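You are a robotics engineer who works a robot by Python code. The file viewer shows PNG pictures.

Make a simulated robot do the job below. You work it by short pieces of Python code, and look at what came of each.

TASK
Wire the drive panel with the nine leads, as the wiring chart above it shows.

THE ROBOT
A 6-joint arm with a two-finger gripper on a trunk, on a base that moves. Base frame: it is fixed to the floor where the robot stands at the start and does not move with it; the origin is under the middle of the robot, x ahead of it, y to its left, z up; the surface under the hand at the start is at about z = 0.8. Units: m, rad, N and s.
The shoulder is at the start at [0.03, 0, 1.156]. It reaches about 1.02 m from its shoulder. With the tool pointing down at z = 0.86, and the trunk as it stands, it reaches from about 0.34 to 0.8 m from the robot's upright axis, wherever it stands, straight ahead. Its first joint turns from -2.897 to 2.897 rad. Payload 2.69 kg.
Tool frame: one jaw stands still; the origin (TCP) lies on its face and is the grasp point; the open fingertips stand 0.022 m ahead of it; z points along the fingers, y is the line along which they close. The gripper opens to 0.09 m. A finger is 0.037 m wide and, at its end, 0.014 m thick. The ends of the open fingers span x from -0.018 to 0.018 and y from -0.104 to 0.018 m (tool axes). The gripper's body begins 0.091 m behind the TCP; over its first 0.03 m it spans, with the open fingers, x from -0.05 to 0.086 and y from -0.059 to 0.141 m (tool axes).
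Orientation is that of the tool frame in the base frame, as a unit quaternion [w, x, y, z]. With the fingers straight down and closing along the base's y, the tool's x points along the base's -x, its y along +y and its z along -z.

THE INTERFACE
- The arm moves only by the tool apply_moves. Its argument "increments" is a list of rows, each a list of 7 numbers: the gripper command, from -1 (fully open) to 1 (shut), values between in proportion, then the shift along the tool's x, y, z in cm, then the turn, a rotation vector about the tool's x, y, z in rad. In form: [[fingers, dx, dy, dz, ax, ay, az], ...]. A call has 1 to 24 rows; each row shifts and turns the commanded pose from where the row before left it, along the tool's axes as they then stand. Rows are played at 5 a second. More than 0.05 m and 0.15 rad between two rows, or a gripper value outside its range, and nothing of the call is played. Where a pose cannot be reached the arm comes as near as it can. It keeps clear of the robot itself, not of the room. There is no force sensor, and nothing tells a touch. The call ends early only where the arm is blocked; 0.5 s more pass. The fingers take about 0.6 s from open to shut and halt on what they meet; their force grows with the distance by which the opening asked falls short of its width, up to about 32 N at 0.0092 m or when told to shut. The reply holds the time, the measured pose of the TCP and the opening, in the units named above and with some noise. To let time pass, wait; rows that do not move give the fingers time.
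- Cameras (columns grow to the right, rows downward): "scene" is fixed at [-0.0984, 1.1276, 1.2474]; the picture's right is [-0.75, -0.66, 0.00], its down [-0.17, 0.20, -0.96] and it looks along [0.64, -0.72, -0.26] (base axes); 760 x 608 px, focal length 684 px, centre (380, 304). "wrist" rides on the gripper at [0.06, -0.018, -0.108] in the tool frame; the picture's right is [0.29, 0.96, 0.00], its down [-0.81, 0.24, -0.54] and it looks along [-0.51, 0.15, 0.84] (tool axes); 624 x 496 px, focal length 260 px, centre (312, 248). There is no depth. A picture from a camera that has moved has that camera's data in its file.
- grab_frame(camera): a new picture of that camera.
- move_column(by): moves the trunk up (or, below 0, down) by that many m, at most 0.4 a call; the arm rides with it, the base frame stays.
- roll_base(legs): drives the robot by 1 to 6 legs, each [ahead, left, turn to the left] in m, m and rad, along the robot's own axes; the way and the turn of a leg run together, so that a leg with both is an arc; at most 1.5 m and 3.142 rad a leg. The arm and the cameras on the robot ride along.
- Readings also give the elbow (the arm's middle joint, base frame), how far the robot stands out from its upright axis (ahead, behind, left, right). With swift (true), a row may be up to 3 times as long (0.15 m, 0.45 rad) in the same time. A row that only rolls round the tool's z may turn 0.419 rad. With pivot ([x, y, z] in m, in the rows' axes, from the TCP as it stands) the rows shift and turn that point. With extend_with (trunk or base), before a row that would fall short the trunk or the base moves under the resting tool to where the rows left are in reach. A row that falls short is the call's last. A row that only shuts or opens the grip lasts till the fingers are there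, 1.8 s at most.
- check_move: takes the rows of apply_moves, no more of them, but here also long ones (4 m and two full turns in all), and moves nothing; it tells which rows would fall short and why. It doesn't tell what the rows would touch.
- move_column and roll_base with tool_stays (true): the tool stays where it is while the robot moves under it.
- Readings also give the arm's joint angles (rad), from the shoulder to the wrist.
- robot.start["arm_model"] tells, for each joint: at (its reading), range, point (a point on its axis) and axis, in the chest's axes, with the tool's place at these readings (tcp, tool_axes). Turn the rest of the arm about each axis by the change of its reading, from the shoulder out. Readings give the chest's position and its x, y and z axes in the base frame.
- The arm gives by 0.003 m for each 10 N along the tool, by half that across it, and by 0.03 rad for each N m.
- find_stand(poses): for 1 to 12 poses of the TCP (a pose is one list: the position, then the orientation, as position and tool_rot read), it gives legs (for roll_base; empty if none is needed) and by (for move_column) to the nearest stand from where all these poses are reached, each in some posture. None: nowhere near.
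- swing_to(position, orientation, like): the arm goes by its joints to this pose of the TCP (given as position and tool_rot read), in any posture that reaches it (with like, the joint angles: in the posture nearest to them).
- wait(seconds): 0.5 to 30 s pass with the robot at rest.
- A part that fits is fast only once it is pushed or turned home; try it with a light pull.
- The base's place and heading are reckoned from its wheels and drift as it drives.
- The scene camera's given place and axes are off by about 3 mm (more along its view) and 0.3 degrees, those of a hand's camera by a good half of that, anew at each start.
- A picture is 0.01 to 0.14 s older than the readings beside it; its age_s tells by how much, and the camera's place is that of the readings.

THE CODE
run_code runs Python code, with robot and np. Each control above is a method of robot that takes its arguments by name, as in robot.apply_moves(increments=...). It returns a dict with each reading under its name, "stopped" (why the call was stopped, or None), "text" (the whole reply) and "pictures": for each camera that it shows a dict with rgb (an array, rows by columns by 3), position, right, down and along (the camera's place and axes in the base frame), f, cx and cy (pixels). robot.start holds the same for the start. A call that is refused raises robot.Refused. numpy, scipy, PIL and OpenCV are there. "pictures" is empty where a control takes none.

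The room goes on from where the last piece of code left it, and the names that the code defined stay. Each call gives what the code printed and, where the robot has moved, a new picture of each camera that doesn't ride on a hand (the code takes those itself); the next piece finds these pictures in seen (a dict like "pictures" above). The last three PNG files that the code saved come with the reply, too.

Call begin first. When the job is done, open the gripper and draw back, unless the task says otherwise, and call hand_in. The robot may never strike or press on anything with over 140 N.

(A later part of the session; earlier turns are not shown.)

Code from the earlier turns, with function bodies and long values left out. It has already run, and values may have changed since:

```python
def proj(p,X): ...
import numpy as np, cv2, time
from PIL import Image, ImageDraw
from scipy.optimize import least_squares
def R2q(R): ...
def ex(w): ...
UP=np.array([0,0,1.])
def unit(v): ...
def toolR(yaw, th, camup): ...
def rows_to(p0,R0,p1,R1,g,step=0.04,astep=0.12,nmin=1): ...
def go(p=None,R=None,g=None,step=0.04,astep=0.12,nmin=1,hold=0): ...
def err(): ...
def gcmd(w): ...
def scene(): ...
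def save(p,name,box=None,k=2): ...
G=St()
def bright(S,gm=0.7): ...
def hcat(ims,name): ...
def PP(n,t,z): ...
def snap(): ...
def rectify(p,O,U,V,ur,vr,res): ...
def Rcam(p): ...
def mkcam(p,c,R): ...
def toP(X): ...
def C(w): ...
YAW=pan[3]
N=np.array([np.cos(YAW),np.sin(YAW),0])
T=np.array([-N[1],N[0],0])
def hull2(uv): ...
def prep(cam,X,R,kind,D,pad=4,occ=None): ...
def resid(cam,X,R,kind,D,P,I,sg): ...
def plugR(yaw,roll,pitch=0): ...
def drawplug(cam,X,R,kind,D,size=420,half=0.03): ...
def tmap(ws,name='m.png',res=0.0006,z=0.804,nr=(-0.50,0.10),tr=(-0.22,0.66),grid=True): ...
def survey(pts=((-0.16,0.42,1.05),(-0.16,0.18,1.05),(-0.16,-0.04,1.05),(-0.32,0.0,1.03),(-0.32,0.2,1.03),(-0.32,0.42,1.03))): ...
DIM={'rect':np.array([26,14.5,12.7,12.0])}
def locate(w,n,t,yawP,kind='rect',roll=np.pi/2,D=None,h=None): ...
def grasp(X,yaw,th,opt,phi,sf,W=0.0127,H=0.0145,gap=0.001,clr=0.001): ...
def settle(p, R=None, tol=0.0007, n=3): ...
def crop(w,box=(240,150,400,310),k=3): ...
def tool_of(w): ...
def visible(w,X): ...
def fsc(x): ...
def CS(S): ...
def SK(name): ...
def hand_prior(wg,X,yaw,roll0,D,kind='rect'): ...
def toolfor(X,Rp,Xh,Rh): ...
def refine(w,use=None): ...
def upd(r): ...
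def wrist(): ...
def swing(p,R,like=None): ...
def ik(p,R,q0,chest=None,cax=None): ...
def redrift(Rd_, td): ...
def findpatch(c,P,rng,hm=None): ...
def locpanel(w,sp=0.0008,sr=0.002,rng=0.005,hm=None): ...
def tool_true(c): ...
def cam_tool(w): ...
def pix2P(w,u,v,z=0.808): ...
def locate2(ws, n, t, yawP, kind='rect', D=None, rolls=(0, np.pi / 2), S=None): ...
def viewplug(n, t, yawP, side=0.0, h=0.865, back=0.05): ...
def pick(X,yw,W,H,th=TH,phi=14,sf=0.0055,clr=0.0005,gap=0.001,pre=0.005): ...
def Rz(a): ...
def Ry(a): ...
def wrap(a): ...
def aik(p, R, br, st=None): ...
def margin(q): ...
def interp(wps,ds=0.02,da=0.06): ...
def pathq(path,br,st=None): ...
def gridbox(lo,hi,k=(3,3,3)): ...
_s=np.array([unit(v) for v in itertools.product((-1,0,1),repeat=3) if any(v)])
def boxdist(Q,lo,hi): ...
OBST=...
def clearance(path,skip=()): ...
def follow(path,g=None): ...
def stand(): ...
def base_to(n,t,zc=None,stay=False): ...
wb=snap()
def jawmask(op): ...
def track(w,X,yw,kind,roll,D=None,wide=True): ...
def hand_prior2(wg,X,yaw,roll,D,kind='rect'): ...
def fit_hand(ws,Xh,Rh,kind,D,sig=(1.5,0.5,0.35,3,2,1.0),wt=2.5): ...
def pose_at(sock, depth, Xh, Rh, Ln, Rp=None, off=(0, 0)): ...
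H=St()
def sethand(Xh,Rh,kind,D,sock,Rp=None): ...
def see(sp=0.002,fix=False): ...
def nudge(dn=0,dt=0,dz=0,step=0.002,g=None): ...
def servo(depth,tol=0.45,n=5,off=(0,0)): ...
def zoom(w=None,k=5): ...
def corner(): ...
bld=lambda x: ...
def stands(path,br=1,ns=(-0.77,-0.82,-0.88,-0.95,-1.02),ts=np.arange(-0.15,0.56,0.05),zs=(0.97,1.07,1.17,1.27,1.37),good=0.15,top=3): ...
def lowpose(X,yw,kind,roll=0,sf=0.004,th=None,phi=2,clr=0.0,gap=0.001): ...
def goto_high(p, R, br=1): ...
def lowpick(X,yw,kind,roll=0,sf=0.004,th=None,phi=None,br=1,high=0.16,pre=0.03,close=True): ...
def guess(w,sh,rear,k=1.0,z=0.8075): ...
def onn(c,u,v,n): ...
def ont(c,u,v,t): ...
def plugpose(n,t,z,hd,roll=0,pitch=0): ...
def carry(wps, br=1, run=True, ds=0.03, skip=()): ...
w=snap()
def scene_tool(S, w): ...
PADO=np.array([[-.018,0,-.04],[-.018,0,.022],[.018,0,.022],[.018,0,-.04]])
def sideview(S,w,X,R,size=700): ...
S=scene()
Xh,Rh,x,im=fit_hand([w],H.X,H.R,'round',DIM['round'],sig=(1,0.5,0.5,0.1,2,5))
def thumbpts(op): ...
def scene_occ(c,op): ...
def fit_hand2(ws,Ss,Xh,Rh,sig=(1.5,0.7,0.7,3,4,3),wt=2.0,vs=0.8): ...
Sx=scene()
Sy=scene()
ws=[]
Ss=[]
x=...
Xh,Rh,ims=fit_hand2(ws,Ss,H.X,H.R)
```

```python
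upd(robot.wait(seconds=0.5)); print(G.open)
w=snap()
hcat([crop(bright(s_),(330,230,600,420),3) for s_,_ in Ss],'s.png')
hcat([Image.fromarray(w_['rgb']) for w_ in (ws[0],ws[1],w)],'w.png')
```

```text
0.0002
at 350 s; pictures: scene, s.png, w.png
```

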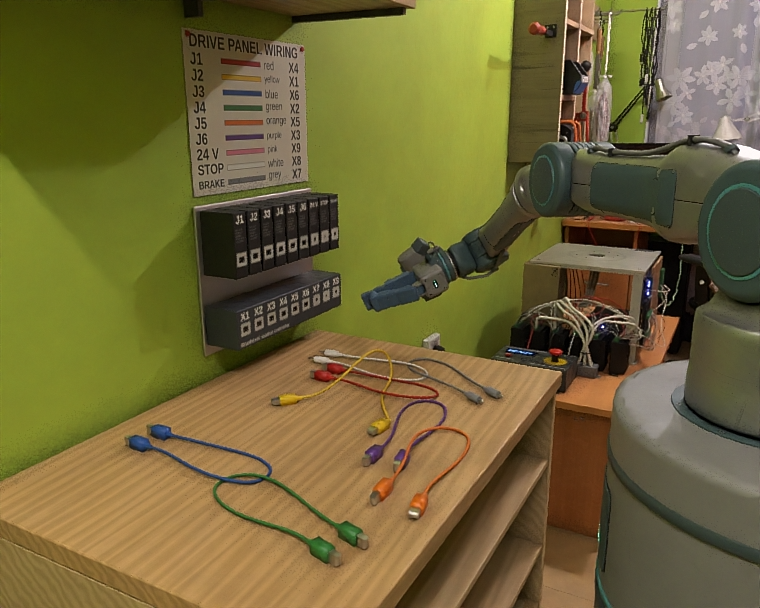

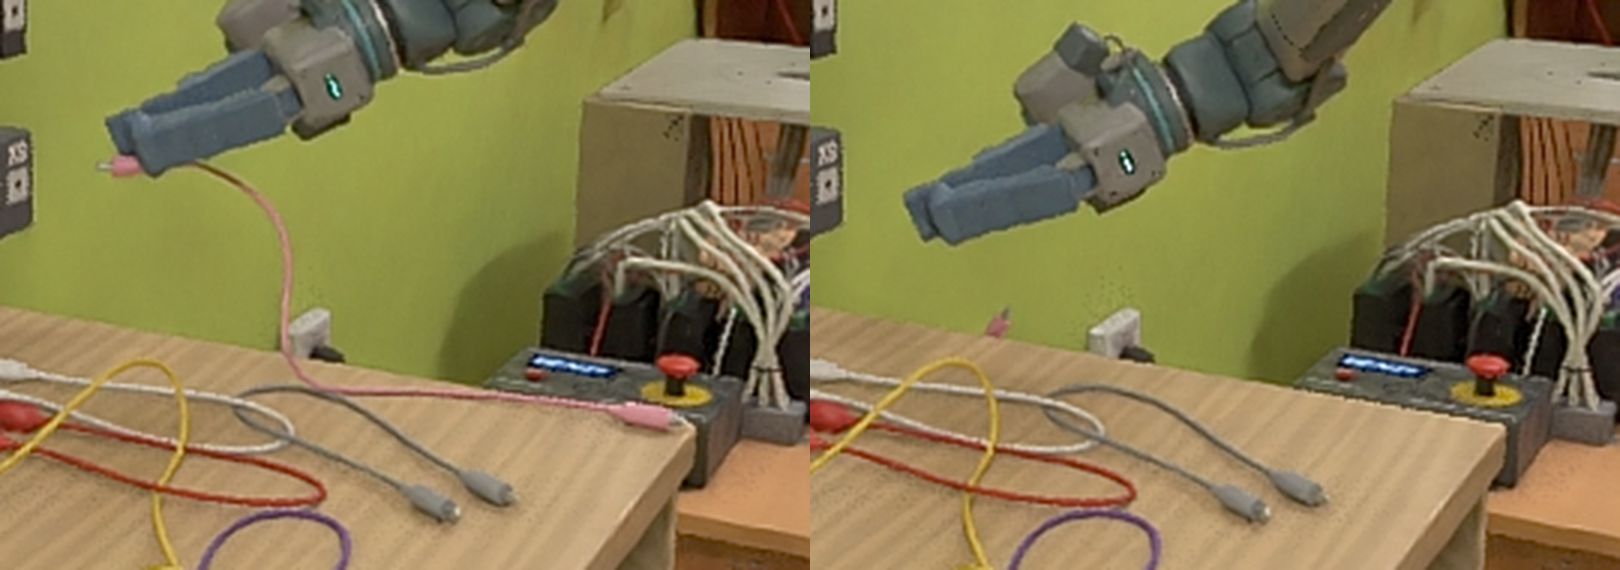

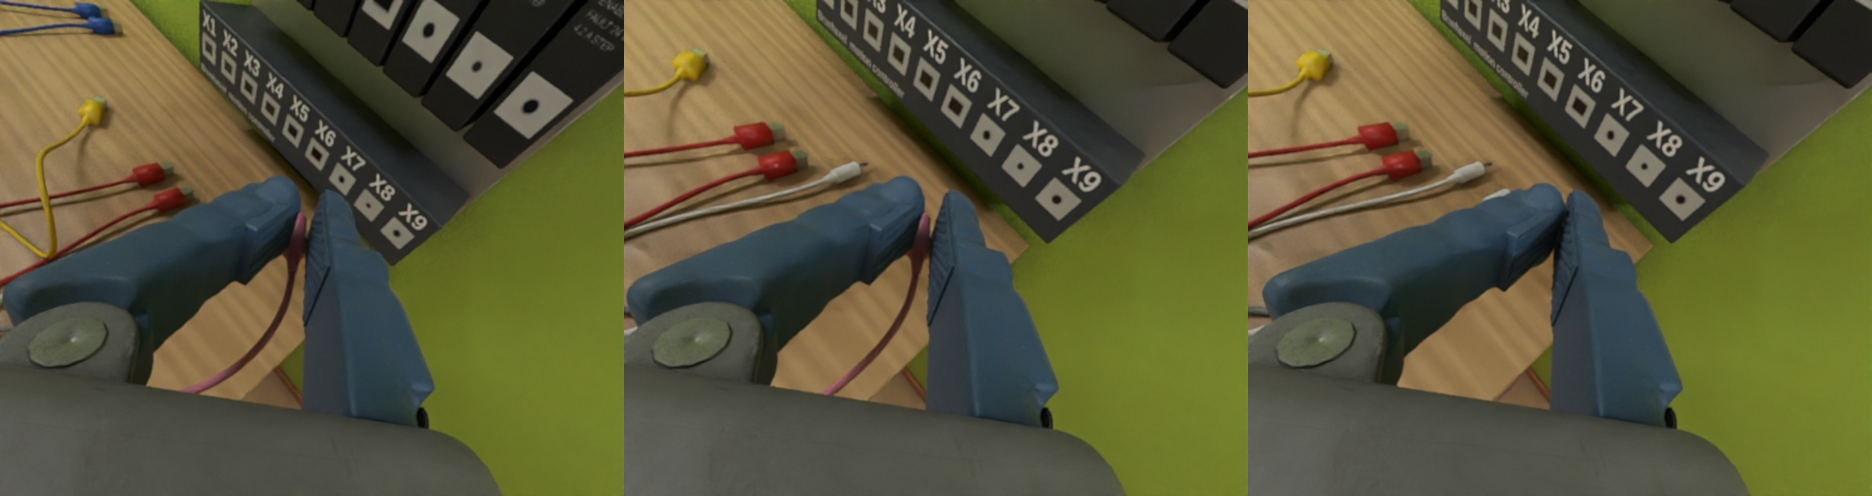

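```python
go(G.cp+UP*0.12-N*0.1,g=-1)
Rv=toolR(YAW-0.3,np.pi/2,False); pv=PP(-0.30,-0.25,1.0)
go(PP(-0.33,-0.05,1.08)); base_to(-0.80,0.0,1.1)
print(aik(pv,Rv,1)); swing(PP(-0.33,-0.15,1.08),Rv,aik(PP(-0.33,-0.15,1.08),Rv,1)); go(pv,Rv)
w=snap(); save(w,'w.png',None,2)
```

```text
[ 0.4808  0.4785  0.      1.7766 -0.001   0.8838 -0.1906]
at 361 s; pictures: scene, w.png
```

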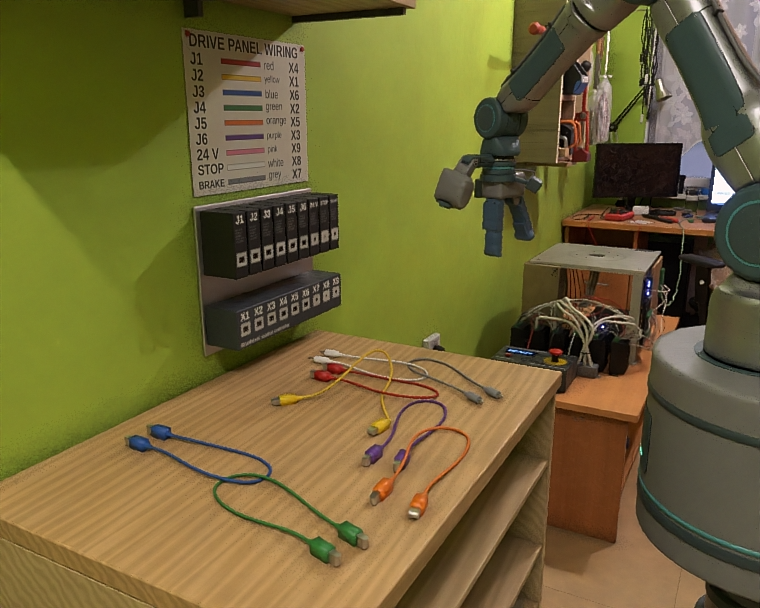

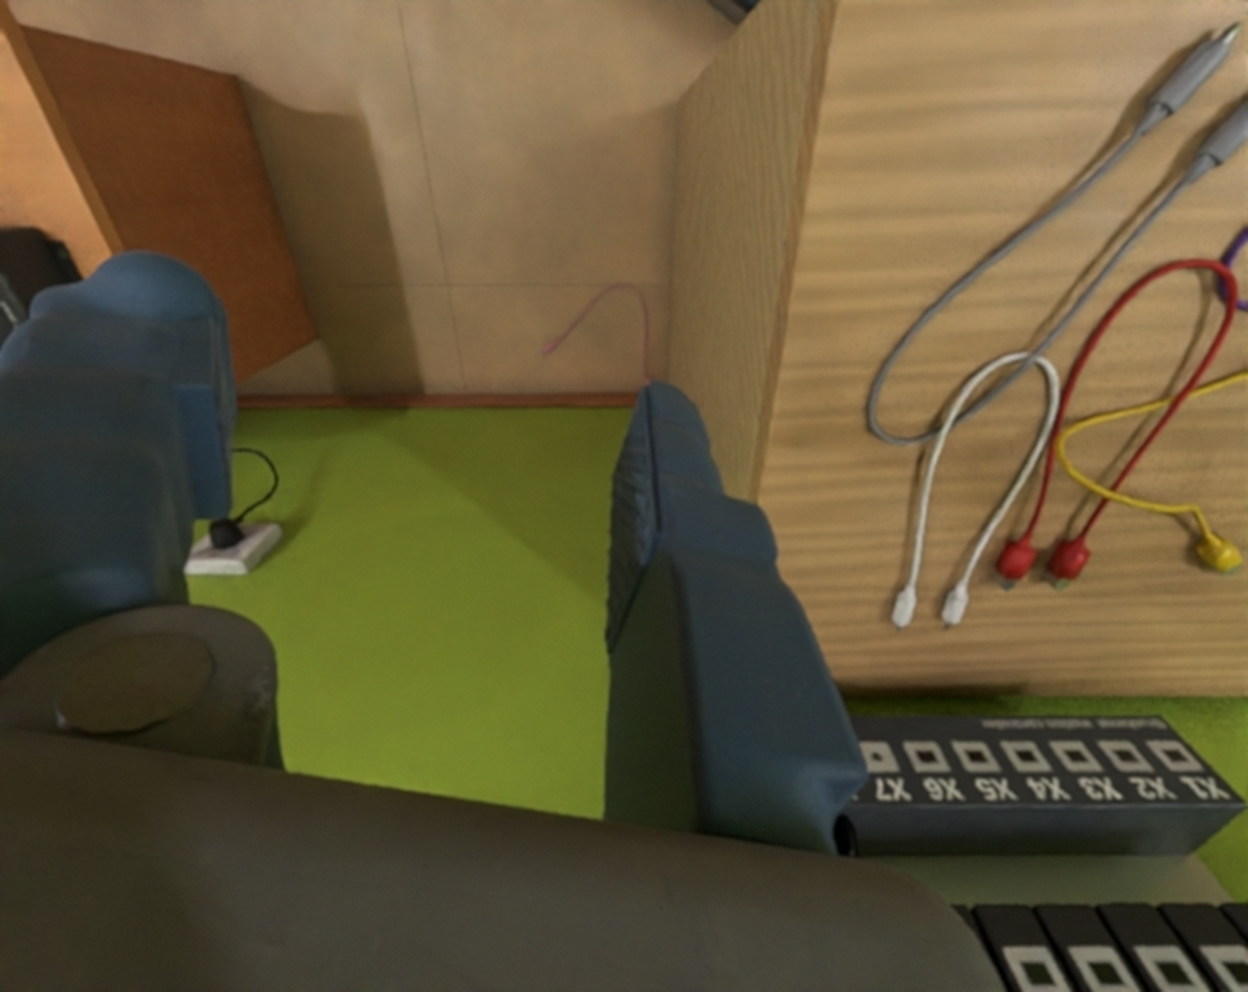

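```python
for nm,u,v in (('plugA',548,351),('apex',625,286),('plugB',649,382),('desk near',238,75),('desk far',318,338),('cab front',680,98),('skirt',450,394)):
    print(nm,pix2P(w,u/2,v/2,0.003))
for z in (0.022,0.04,0.06,0.08,0.10,0.12):
    Rv=toolR(YAW,np.pi/2,False); p_=G.DR.T@(PP(-0.25,-0.45,z)-G.Dt)
    try:
        r=robot.find_stand(poses=[[float(v) for v in p_]+R2q(Rv)]); print(z,r['text'])
    except Exception as e: print(z,e)
print(G.r['text'])
```

```text
plugA [-0.0333 -0.4163  0.003 ]
apex [-0.1631 -0.2502  0.003 ]
plugB [ 0.0378 -0.1987  0.003 ]
desk near [-0.5008 -0.8932  0.003 ]
desk far [-0.0653 -0.9002  0.003 ]
cab front [-0.4635 -0.1543  0.003 ]
skirt [ 0.0616 -0.6444  0.003 ]
0.022 legs: None
by: None
0.04 legs: None
by: None
0.06 legs: None
by: None
0.08 legs: None
by: None
0.1 legs: None
by: None
0.12 legs: None
by: None
clock: 360.9
position: [0.6018, -0.0107, 1.0007]
tool_rot: [-0.001, 0.037, 0.999, 0.002]
opening: 0.0896
joint angles: [0.489, 0.469, 0.0, 1.785, 0.003, 0.883, -0.202]
elbow: [0.2949, 0.0736, 1.4457]
joints allow a turn about the tool's z of: [3.142, -2.793]
trunk travel left (down, up): [-0.172, 0.368]
robot x, y, heading: [0.0589, 0.1247, 0.216]
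stands out: [0.605, 0.27, 0.27, 0.359]
chest position: [0.058, 0.1248, 1.1027]
chest axes: [[0.9767, 0.2147, -0.0025], [-0.2147, 0.9767, 0.0011], [0.0027, -0.0005, 1.0]]
at 361 s; pictures: scene
```

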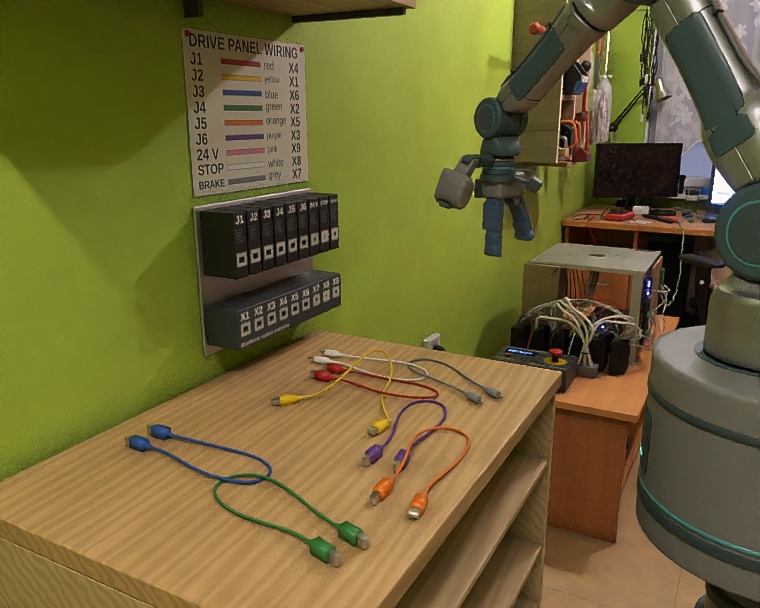

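```python
go(PP(-0.62,-0.42,1.05),toolR(YAW-1.2,np.pi/2,False)); w=snap(); save(w,'w.png',None,1.6)
for nm,u,v in ():
    pass
print(G.q)
```

```text
[ 1.216  0.23   0.     2.004  0.     0.909 -0.026]
at 364 s; pictures: scene, w.png
```

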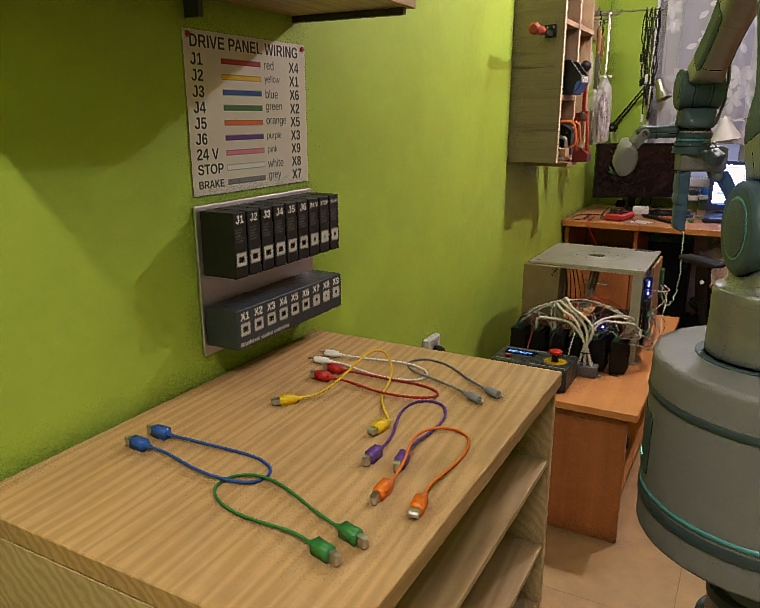

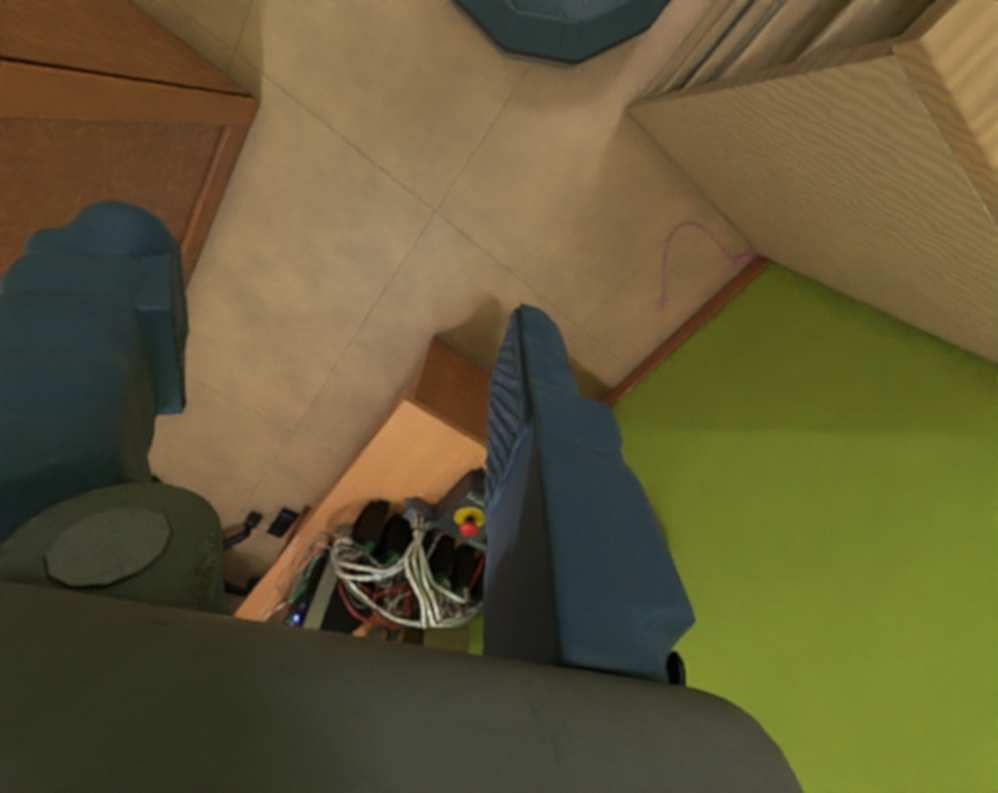

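```python
for nm,u,v in (('wardrobe corner',258,99),('wardrobe side',190,285),('wardrobe back',100,0),('desk near',436,337),('cab front',628,104),('plugA',661,308),('apex',688,223),('plugB',748,256)):
    print(nm,pix2P(w,u/1.6,v/1.6,0.003))
ch=toP(G.chest)
for r_,z in ((0.38,0.30),(0.38,0.2),(0.38,0.15),(0.38,0.11),(0.38,0.095),(0.38,0.06),(0.38,0.025)):
    tgt=PP(ch[0]+r_,ch[1],z); mid=PP(ch[0]+0.5,ch[1],0.8); Rv=toolR(YAW,np.pi/2,False)
    rows=rows_to(G.cp,G.cR,mid,Rv,-1,2,3)+rows_to(mid,Rv,tgt,Rv,-1,2,3)
    print(r_,z,robot.check_move(increments=rows)['text'].replace('\n',' | '))
```

```text
wardrobe corner [-1.1366 -0.6502  0.003 ]
wardrobe side [-1.1294 -1.1852  0.003 ]
wardrobe back [-1.4556 -0.6875  0.003 ]
desk near [-0.4956 -0.8926  0.003 ]
cab front [-0.4664 -0.1413  0.003 ]
plugA [-0.0315 -0.4162  0.003 ]
apex [-0.1547 -0.2204  0.003 ]
plugB [ 0.0406 -0.1744  0.003 ]
0.38 0.3 every row is in reach
0.38 0.2 would fall short: row 2 (row 2: joint 2 at its end (1 is at the shoulder); short by 0.063 m and 0.0 rad; the last pose is in reach with the trunk moved by -0.1 m; with extend_with the robot looks for a place from which the rows are in reach)
0.38 0.15 would fall short: row 2 (row 2: joint 2 at its end (1 is at the shoulder); short by 0.114 m and 0.0 rad; the last pose is in reach with the trunk moved by -0.15 m; with extend_with the robot looks for a place from which the rows are in reach)
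0.38 0.11 would fall short: row 2 (row 2: joint 2 at its end (1 is at the shoulder); short by 0.155 m and 0.0 rad; no clear posture reaches the last pose from here; with extend_with the robot looks for a place from which the rows are in reach)
0.38 0.095 would fall short: row 2 (row 2: joint 2 at its end (1 is at the shoulder); short by 0.17 m and 0.0 rad; no clear posture reaches the last pose from here; with extend_with the robot looks for a place from which the rows are in reach)
0.38 0.06 would fall short: row 2 (row 2: joint 2 at its end (1 is at the shoulder); short by 0.206 m and 0.0 rad; no clear posture reaches the last pose from here; with extend_with the robot looks for a place from which the rows are in reach)
0.38 0.025 would fall short: row 2 (row 2: joint 2 at its end (1 is at the shoulder); short by 0.242 m and 0.0 rad; no clear posture reaches the last pose from here; with extend_with the robot looks for a place from which the rows are in reach)
at 364 s; pictures: scene
```

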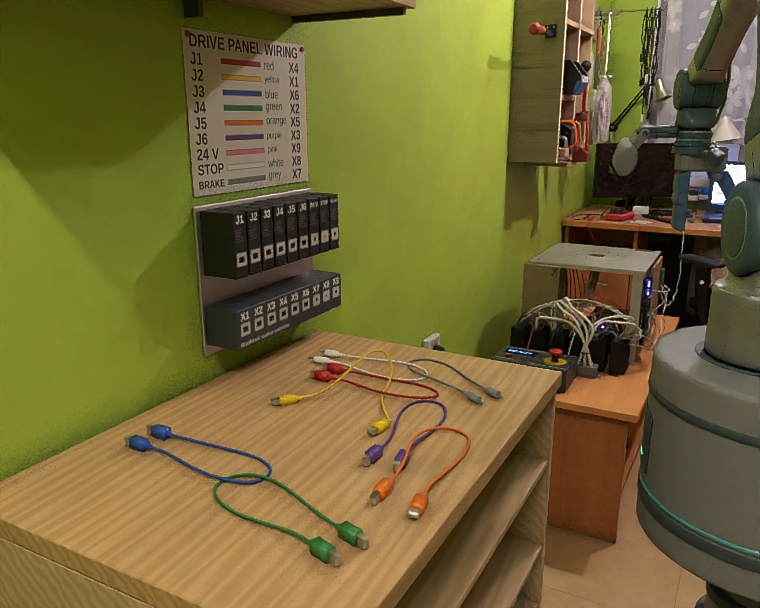

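```python
go(PP(-0.35,-0.05,1.08),toolR(YAW,np.pi/2,False),g=gcmd(0.03))
base_to(-0.83,0.25,1.12)
go(PP(-0.40,0.42,1.0),toolR(YAW+1.2,np.pi/2,False)); go(PP(-0.40,0.43,0.89),toolR(YAW+1.5,np.pi/2,False)); w=snap(); save(w,'w.png',(0,0,624,330),1.5)
```

```text
at 374 s; pictures: scene, w.png
```

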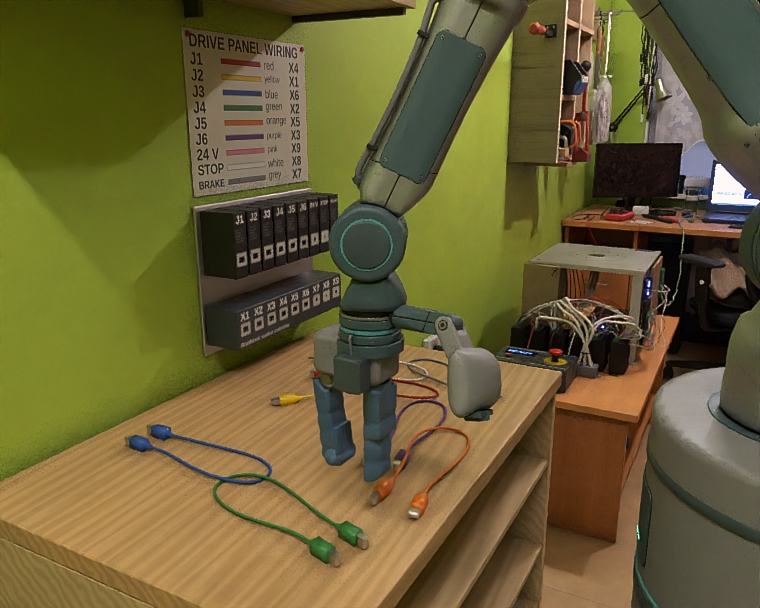

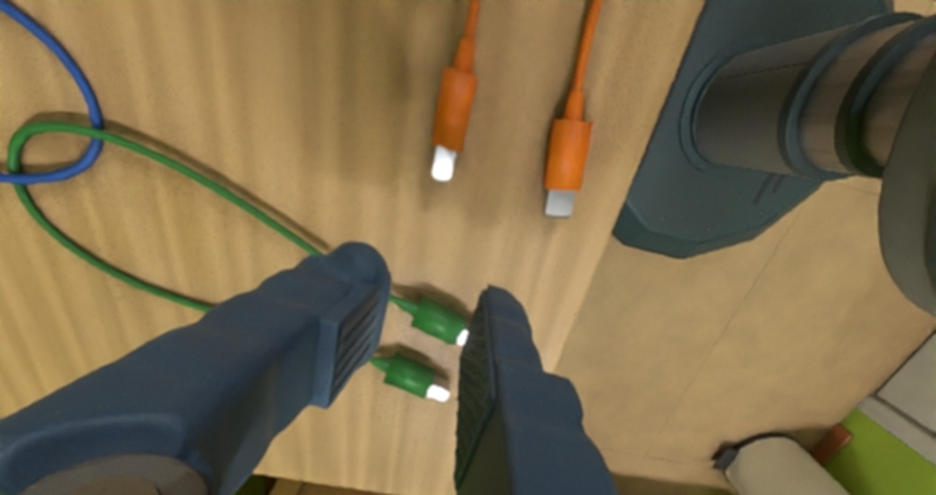

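```python
X,yw=guess(w,(563,189),(572,121),1.5); X,yw,im,rms=track(w,X,yw,'rect',0); print(toP(X),yw-YAW)
pg,Rg=lowpose(X,yw,'rect',0,0.012); print(stands([(pg,Rg),(pg+UP*0.16,Rg)]))
go(G.cp+UP*0.12)
lowpick(X,yw,'rect',0,sf=0.012,th=24,phi=3)
```

```text
[-0.4327  0.3818  0.8074] 1.7395345819212888
[(0.37, (-0.831, 0.251, 1.118)), (0.37, (-0.831, 0.251, 1.07)), (0.39, (-0.831, 0.251, 1.17))]
clear (0.0122, 'body/table') margin 0.38
0.05 [-0.4332  0.3796  0.8074] 1.731 0.34 meas-cmd mm [1.  1.  0.2] mrad [ 5.6 -4.1  0.8]
0.02 [-0.4328  0.3815  0.8074] 1.73 0.33 meas-cmd mm [0.7 0.5 0. ] mrad [ 4.7 -2.7  1.7]
0.008 [-0.433   0.3807  0.8074] 1.737 0.33 meas-cmd mm [0.8 2.2 0.1] mrad [7.2 0.9 3. ]
settle [-0.2 -0.  -0.4] sf 11.9
openings [0.0141, 0.0137, 0.0137]
in hand [ 1.   0.1  0.9 -0.9 -0.1 -0.3] [-11.4  -6.9  23. ]
at 391 s; pictures: scene, f.png, w.png
```

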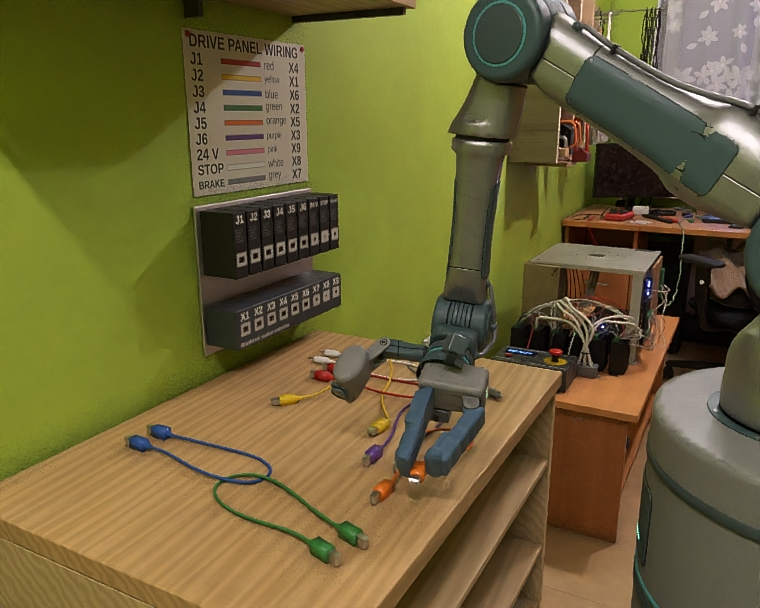

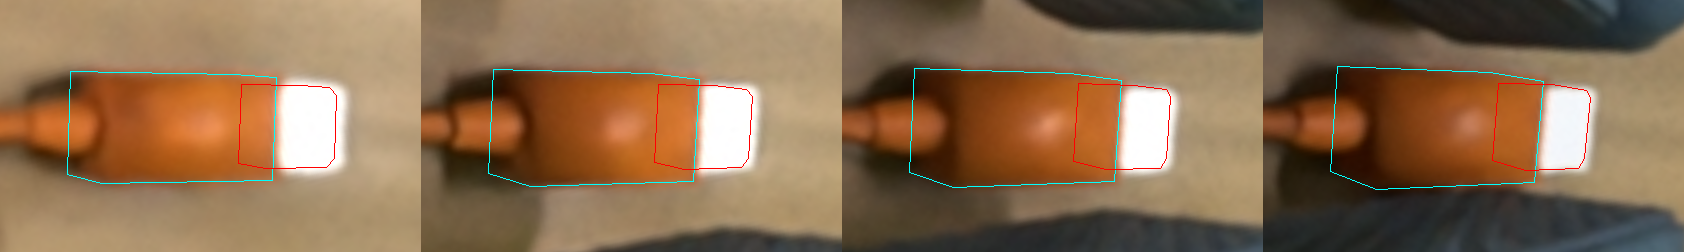

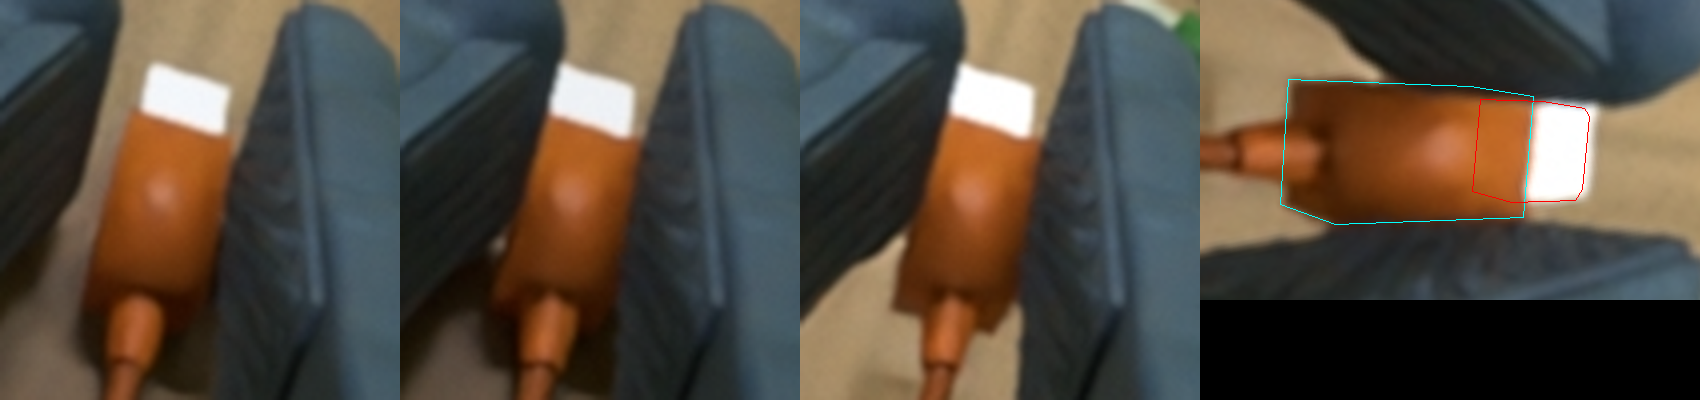

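```python
OBST['desk']=([-.56,-2,0],[.06,-.85,.85]); OBST['floor']=([-3,-3,-1],[3,3,0.0])
carry([(-0.40,0.40,1.0,95),(-0.38,0.42,1.17,90)],ds=0.025); carry([(-0.38,0.42,1.30,80)],ds=0.012)
upd(robot.wait(seconds=1.5)); S=scene(); print(G.open,G.q)
carry([(-0.38,0.32,1.31,70)],ds=0.012)
base_to(-0.80,-0.50); print(stand(),toP(G.p),G.open)
upd(robot.wait(seconds=2)); w=snap(); save(w,'w.png',None,1.5)
```

```text
margin 0.38 (0.04, 'finger/table')
margin 0.47 (0.064, 'block/shelf')
0.0137 [ 0.148 -0.035  0.     2.007  1.197  1.381  1.161]
margin 0.55 (0.0648, 'block/shelf')
[-0.7958 -0.4993  1.1195] [-0.3449 -0.4497  1.3311] 0.0137
at 408 s; pictures: scene, w.png
```

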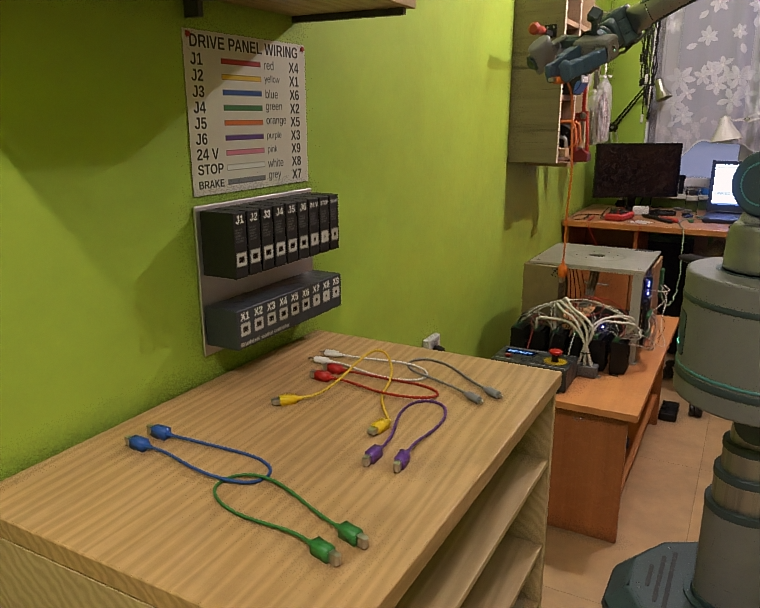

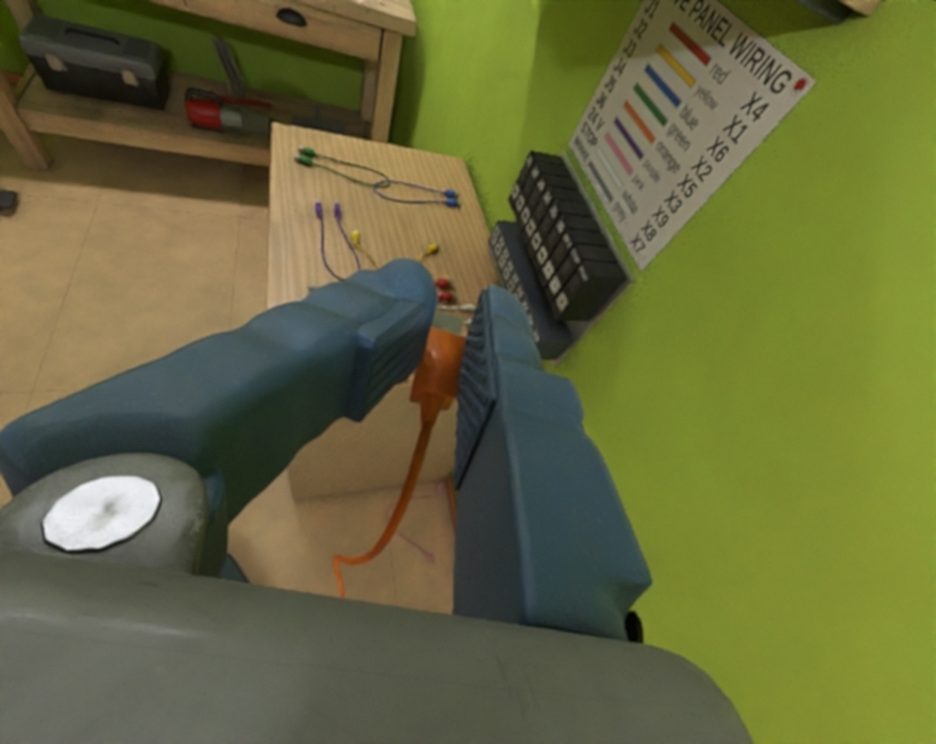

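```python
carry([(-0.30,-0.40,1.10,80,0,-20)],ds=0.02)
base_to(-0.78,-0.48,0.94,stay=True); print(stand())
carry([(-0.25,-0.33,0.85,85,0,-40),(-0.17,-0.25,0.55,85,0,-40)],ds=0.02); upd(robot.wait(seconds=3))
w=snap(); print(G.open,G.q); save(w,'w.png',None,2)
```

```text
margin 0.52 (0.2269, 'block/wall')
[-0.7797 -0.4812  0.9404]
margin 0.43 (0.0579, 'cam/table')
0.0137 [-0.234  1.061  0.     1.595  0.972  0.531  0.963]
at 427 s; pictures: scene, w.png
```

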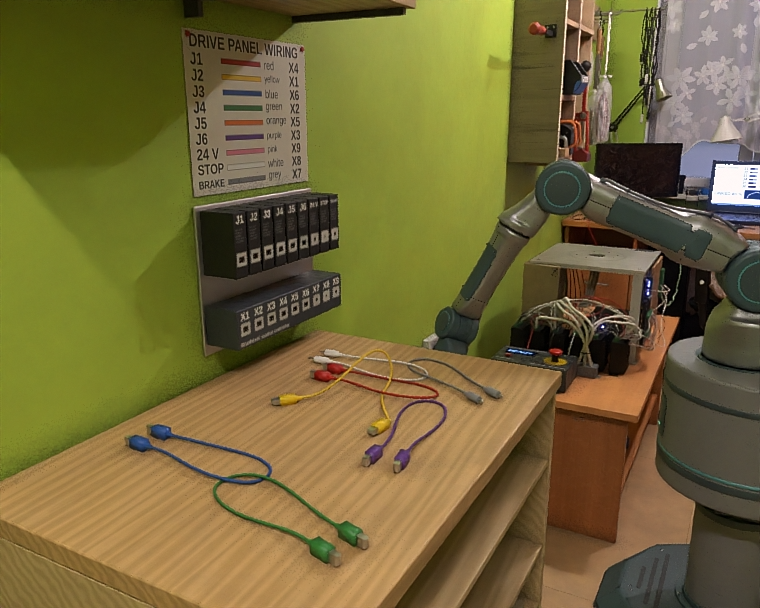

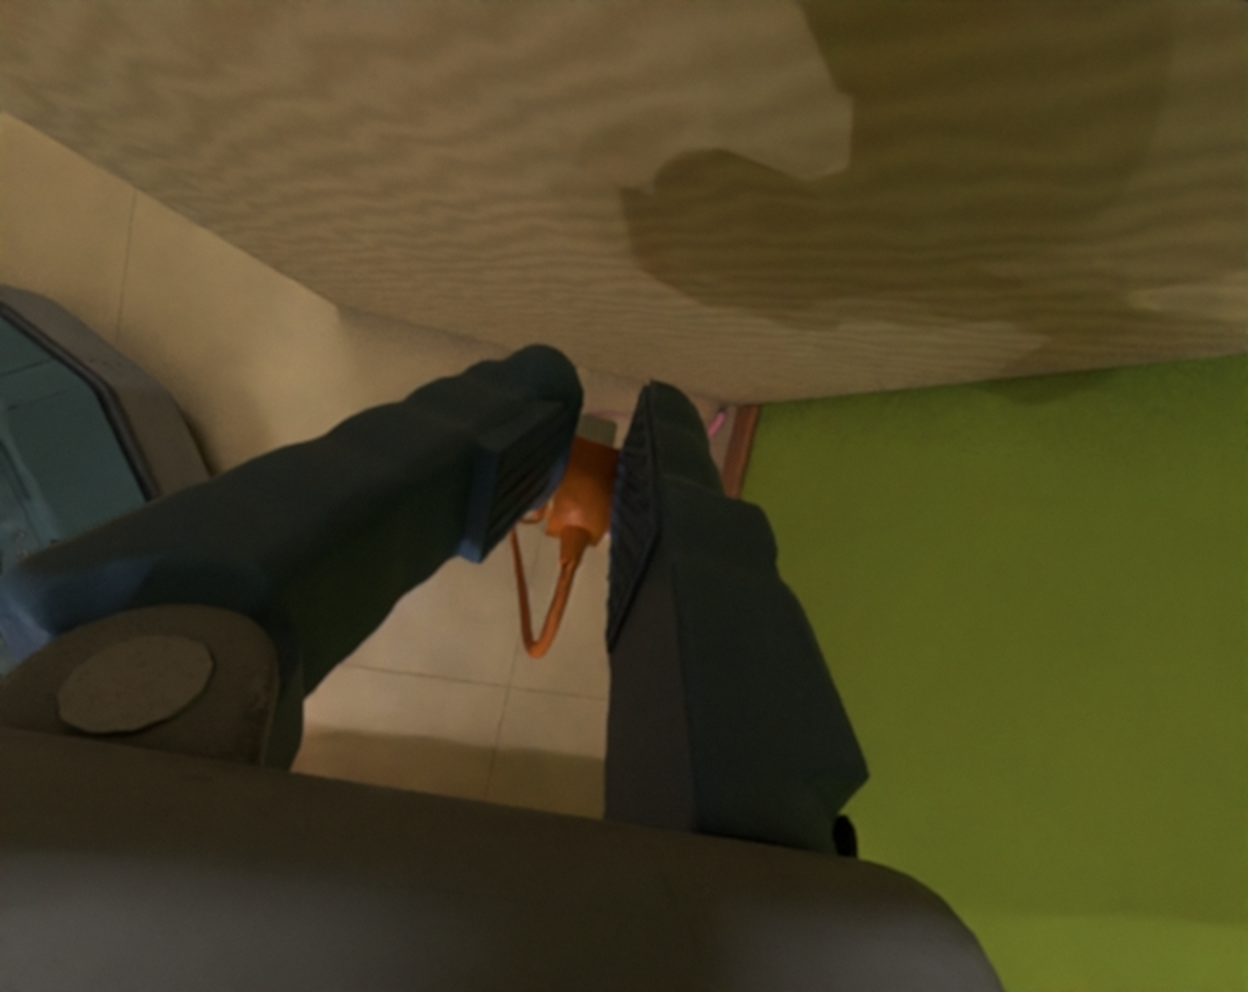

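```python
def fishR(tilt,pitch=70,hd=90): return ex(-T*np.radians(tilt))@toolR(YAW+np.radians(hd),np.radians(pitch),True)
def fish(wps,ds=0.01,da=0.04,run=True):
    cur=(G.cp+G.cR@H.X,G.cR)
    pl=interp([cur]+[(PP(*w_[:3]),fishR(*w_[3:])) for w_ in wps],ds,da); path=[(X_-R_@H.X,R_) for X_,R_ in pl]
    m,qs=pathq(path,1); cl=clearance(path); print('margin %.2f'%m,cl,None if qs[-1] is None else qs[-1].round(2))
    if run:
        if m<0.02 or cl[0]<0.015: raise RuntimeError('path not safe')
        follow(path)
def floorview(w,n0,t0,half=0.2,res=0.0005,z=0.004,gm=0.75,grid=True):
    c=C(w); im=rectify(bright(c,gm),PP(n0,t0,z),-T,N,(-half,half),(-half,half),res); I=Image.fromarray(im); d=ImageDraw.Draw(I)
    if grid:
        for n in np.arange(np.ceil((n0-half)*10)/10,n0+half,0.1):
            for t in np.arange(np.ceil((t0-half)*10)/10,t0+half,0.1):
                u=(t0+half-t)/res;v=(n0+half-n)/res; d.line([u-3,v,u+3,v],fill='black'); d.line([u,v-3,u,v+3],fill='black'); d.text((u+3,v+3),'%.1f,%.1f'%(n,t),fill='black')
    return I
fish([(-0.12,-0.23,0.50,36,66)],0.015,0.06); upd(robot.wait(seconds=3))
w=snap(); print(G.open); hcat([crop(bright(w),(0,40,360,330),2.6),floorview(w,-0.12,-0.32,0.19)],'w.png')
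```

```text
margin 0.20 (0.0343, 'cam/table') [-0.32  1.19  0.    1.71  2.67  0.52 -0.9 ]
0.0137
at 434 s; pictures: scene, w.png
```

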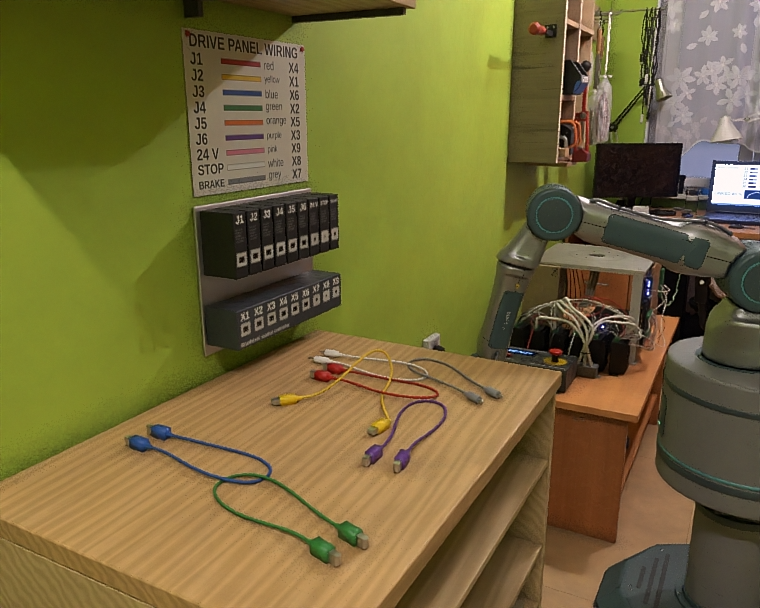

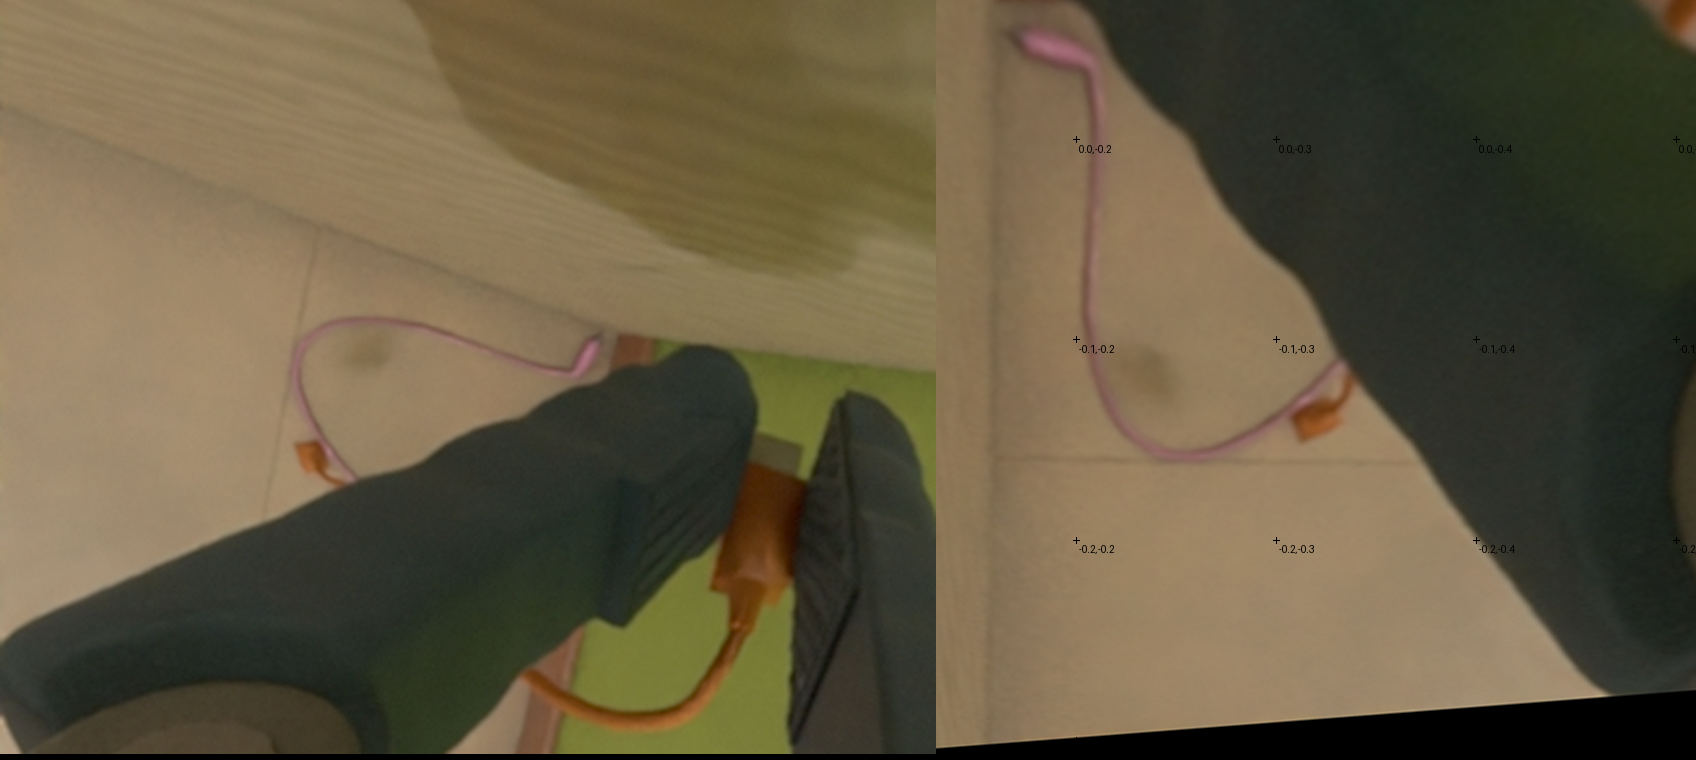

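```python
fish([(-0.025,-0.228,0.46,32,66)],0.008); upd(robot.wait(seconds=3)); wa=snap()
fish([(-0.025,-0.228,0.405,32,66)],0.008); wb=snap()
fish([(-0.08,-0.228,0.36,38,66),(-0.16,-0.228,0.31,48,66)],0.008); wc=snap()
hcat([floorview(w_,-0.08,-0.28,0.15,0.0005) for w_ in (wa,wb,wc)],'w.png')
```

```text
margin 0.19 (0.005, 'block/wall') [-0.27  1.38  0.    1.24  1.99  0.3  -0.21]
Traceback (most recent call last):
  File "code70", line 2, in <module>
    fish([(-0.025,-0.228,0.46,32,66)],0.008); upd(robot.wait(seconds=3)); wa=snap()
    ~~~~^^^^^^^^^^^^^^^^^^^^^^^^^^^^^^^^^^^^
  File "code69", line 8, in fish
    if m<0.02 or cl[0]<0.015: raise RuntimeError('path not safe')
                              ^^^^^^^^^^^^^^^^^^^^^^^^^^^^^^^^^^^
RuntimeError: path not safe
at 434 s; pictures: none, as the robot has not moved
```

```python
fish([(-0.04,-0.228,0.46,38,66)],0.008); upd(robot.wait(seconds=3)); wa=snap()
fish([(-0.04,-0.228,0.405,38,66)],0.008); wb=snap()
fish([(-0.09,-0.228,0.36,42,66)],0.008); wc=snap()
hcat([floorview(w_,-0.08,-0.28,0.15,0.0005) for w_ in (wa,wb,wc)],'w.png')
```

```text
margin 0.19 (0.0323, 'cam/table') [-0.29  1.36  0.    1.37  2.49  0.41 -0.74]
margin 0.31 (0.0323, 'cam/table') [-0.29  1.5   0.    1.25  2.5   0.42 -0.75]
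margin 0.09 (0.0323, 'cam/table') [-0.32  1.57  0.    1.35  2.77  0.61 -1.04]
at 449 s; pictures: scene, w.png
```

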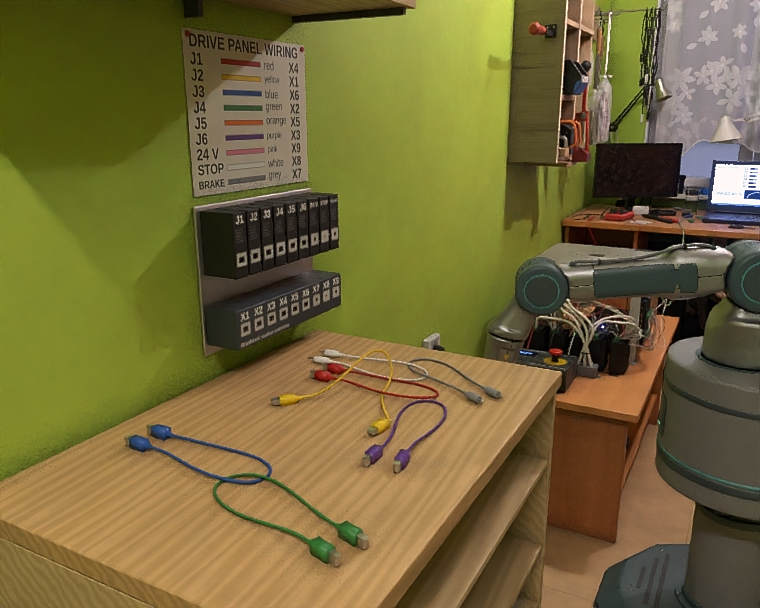

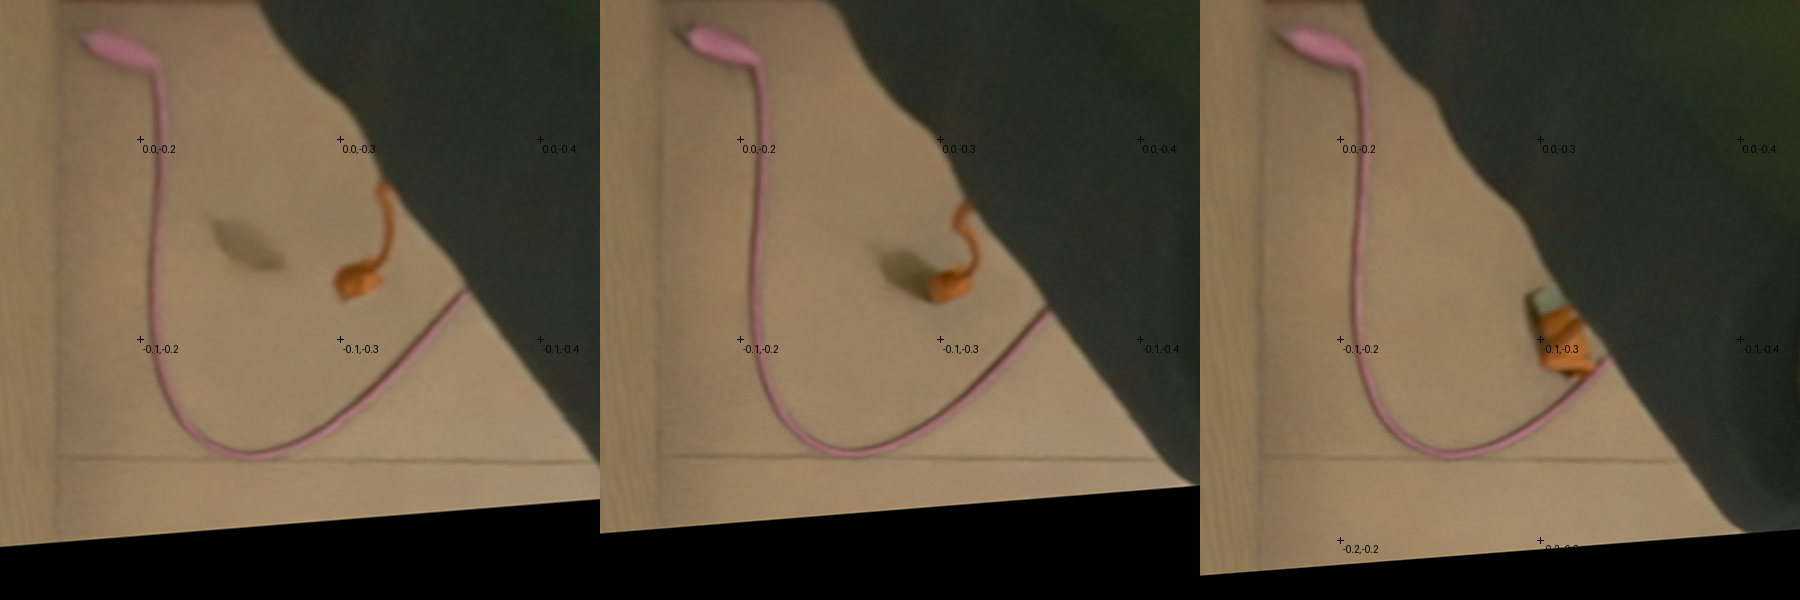

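```python
base_to(-0.85,-0.40,None,stay=True); base_to(-0.85,-0.30,None,stay=True); print(stand(),err())
fish([(-0.18,-0.222,0.30,50,62)],0.008); wa=snap()
fish([(-0.26,-0.222,0.26,58,62)],0.008); wb=snap()
hcat([floorview(w_,-0.12,-0.28,0.18,0.0005) for w_ in (wa,wb)],'w.png')
```

```text
[-0.8493 -0.3022  0.9415] meas-cmd mm [-1.6 -1.1 -1. ] mrad [2.6 1.1 6.5]
margin 0.30 (0.0323, 'cam/table') [ 0.05  1.76  0.    1.28  2.42  0.89 -1.12]
margin 0.15 (0.037, 'cam/table') [ 0.07  1.91  0.    1.34  2.53  1.17 -1.36]
at 461 s; pictures: scene, w.png
```

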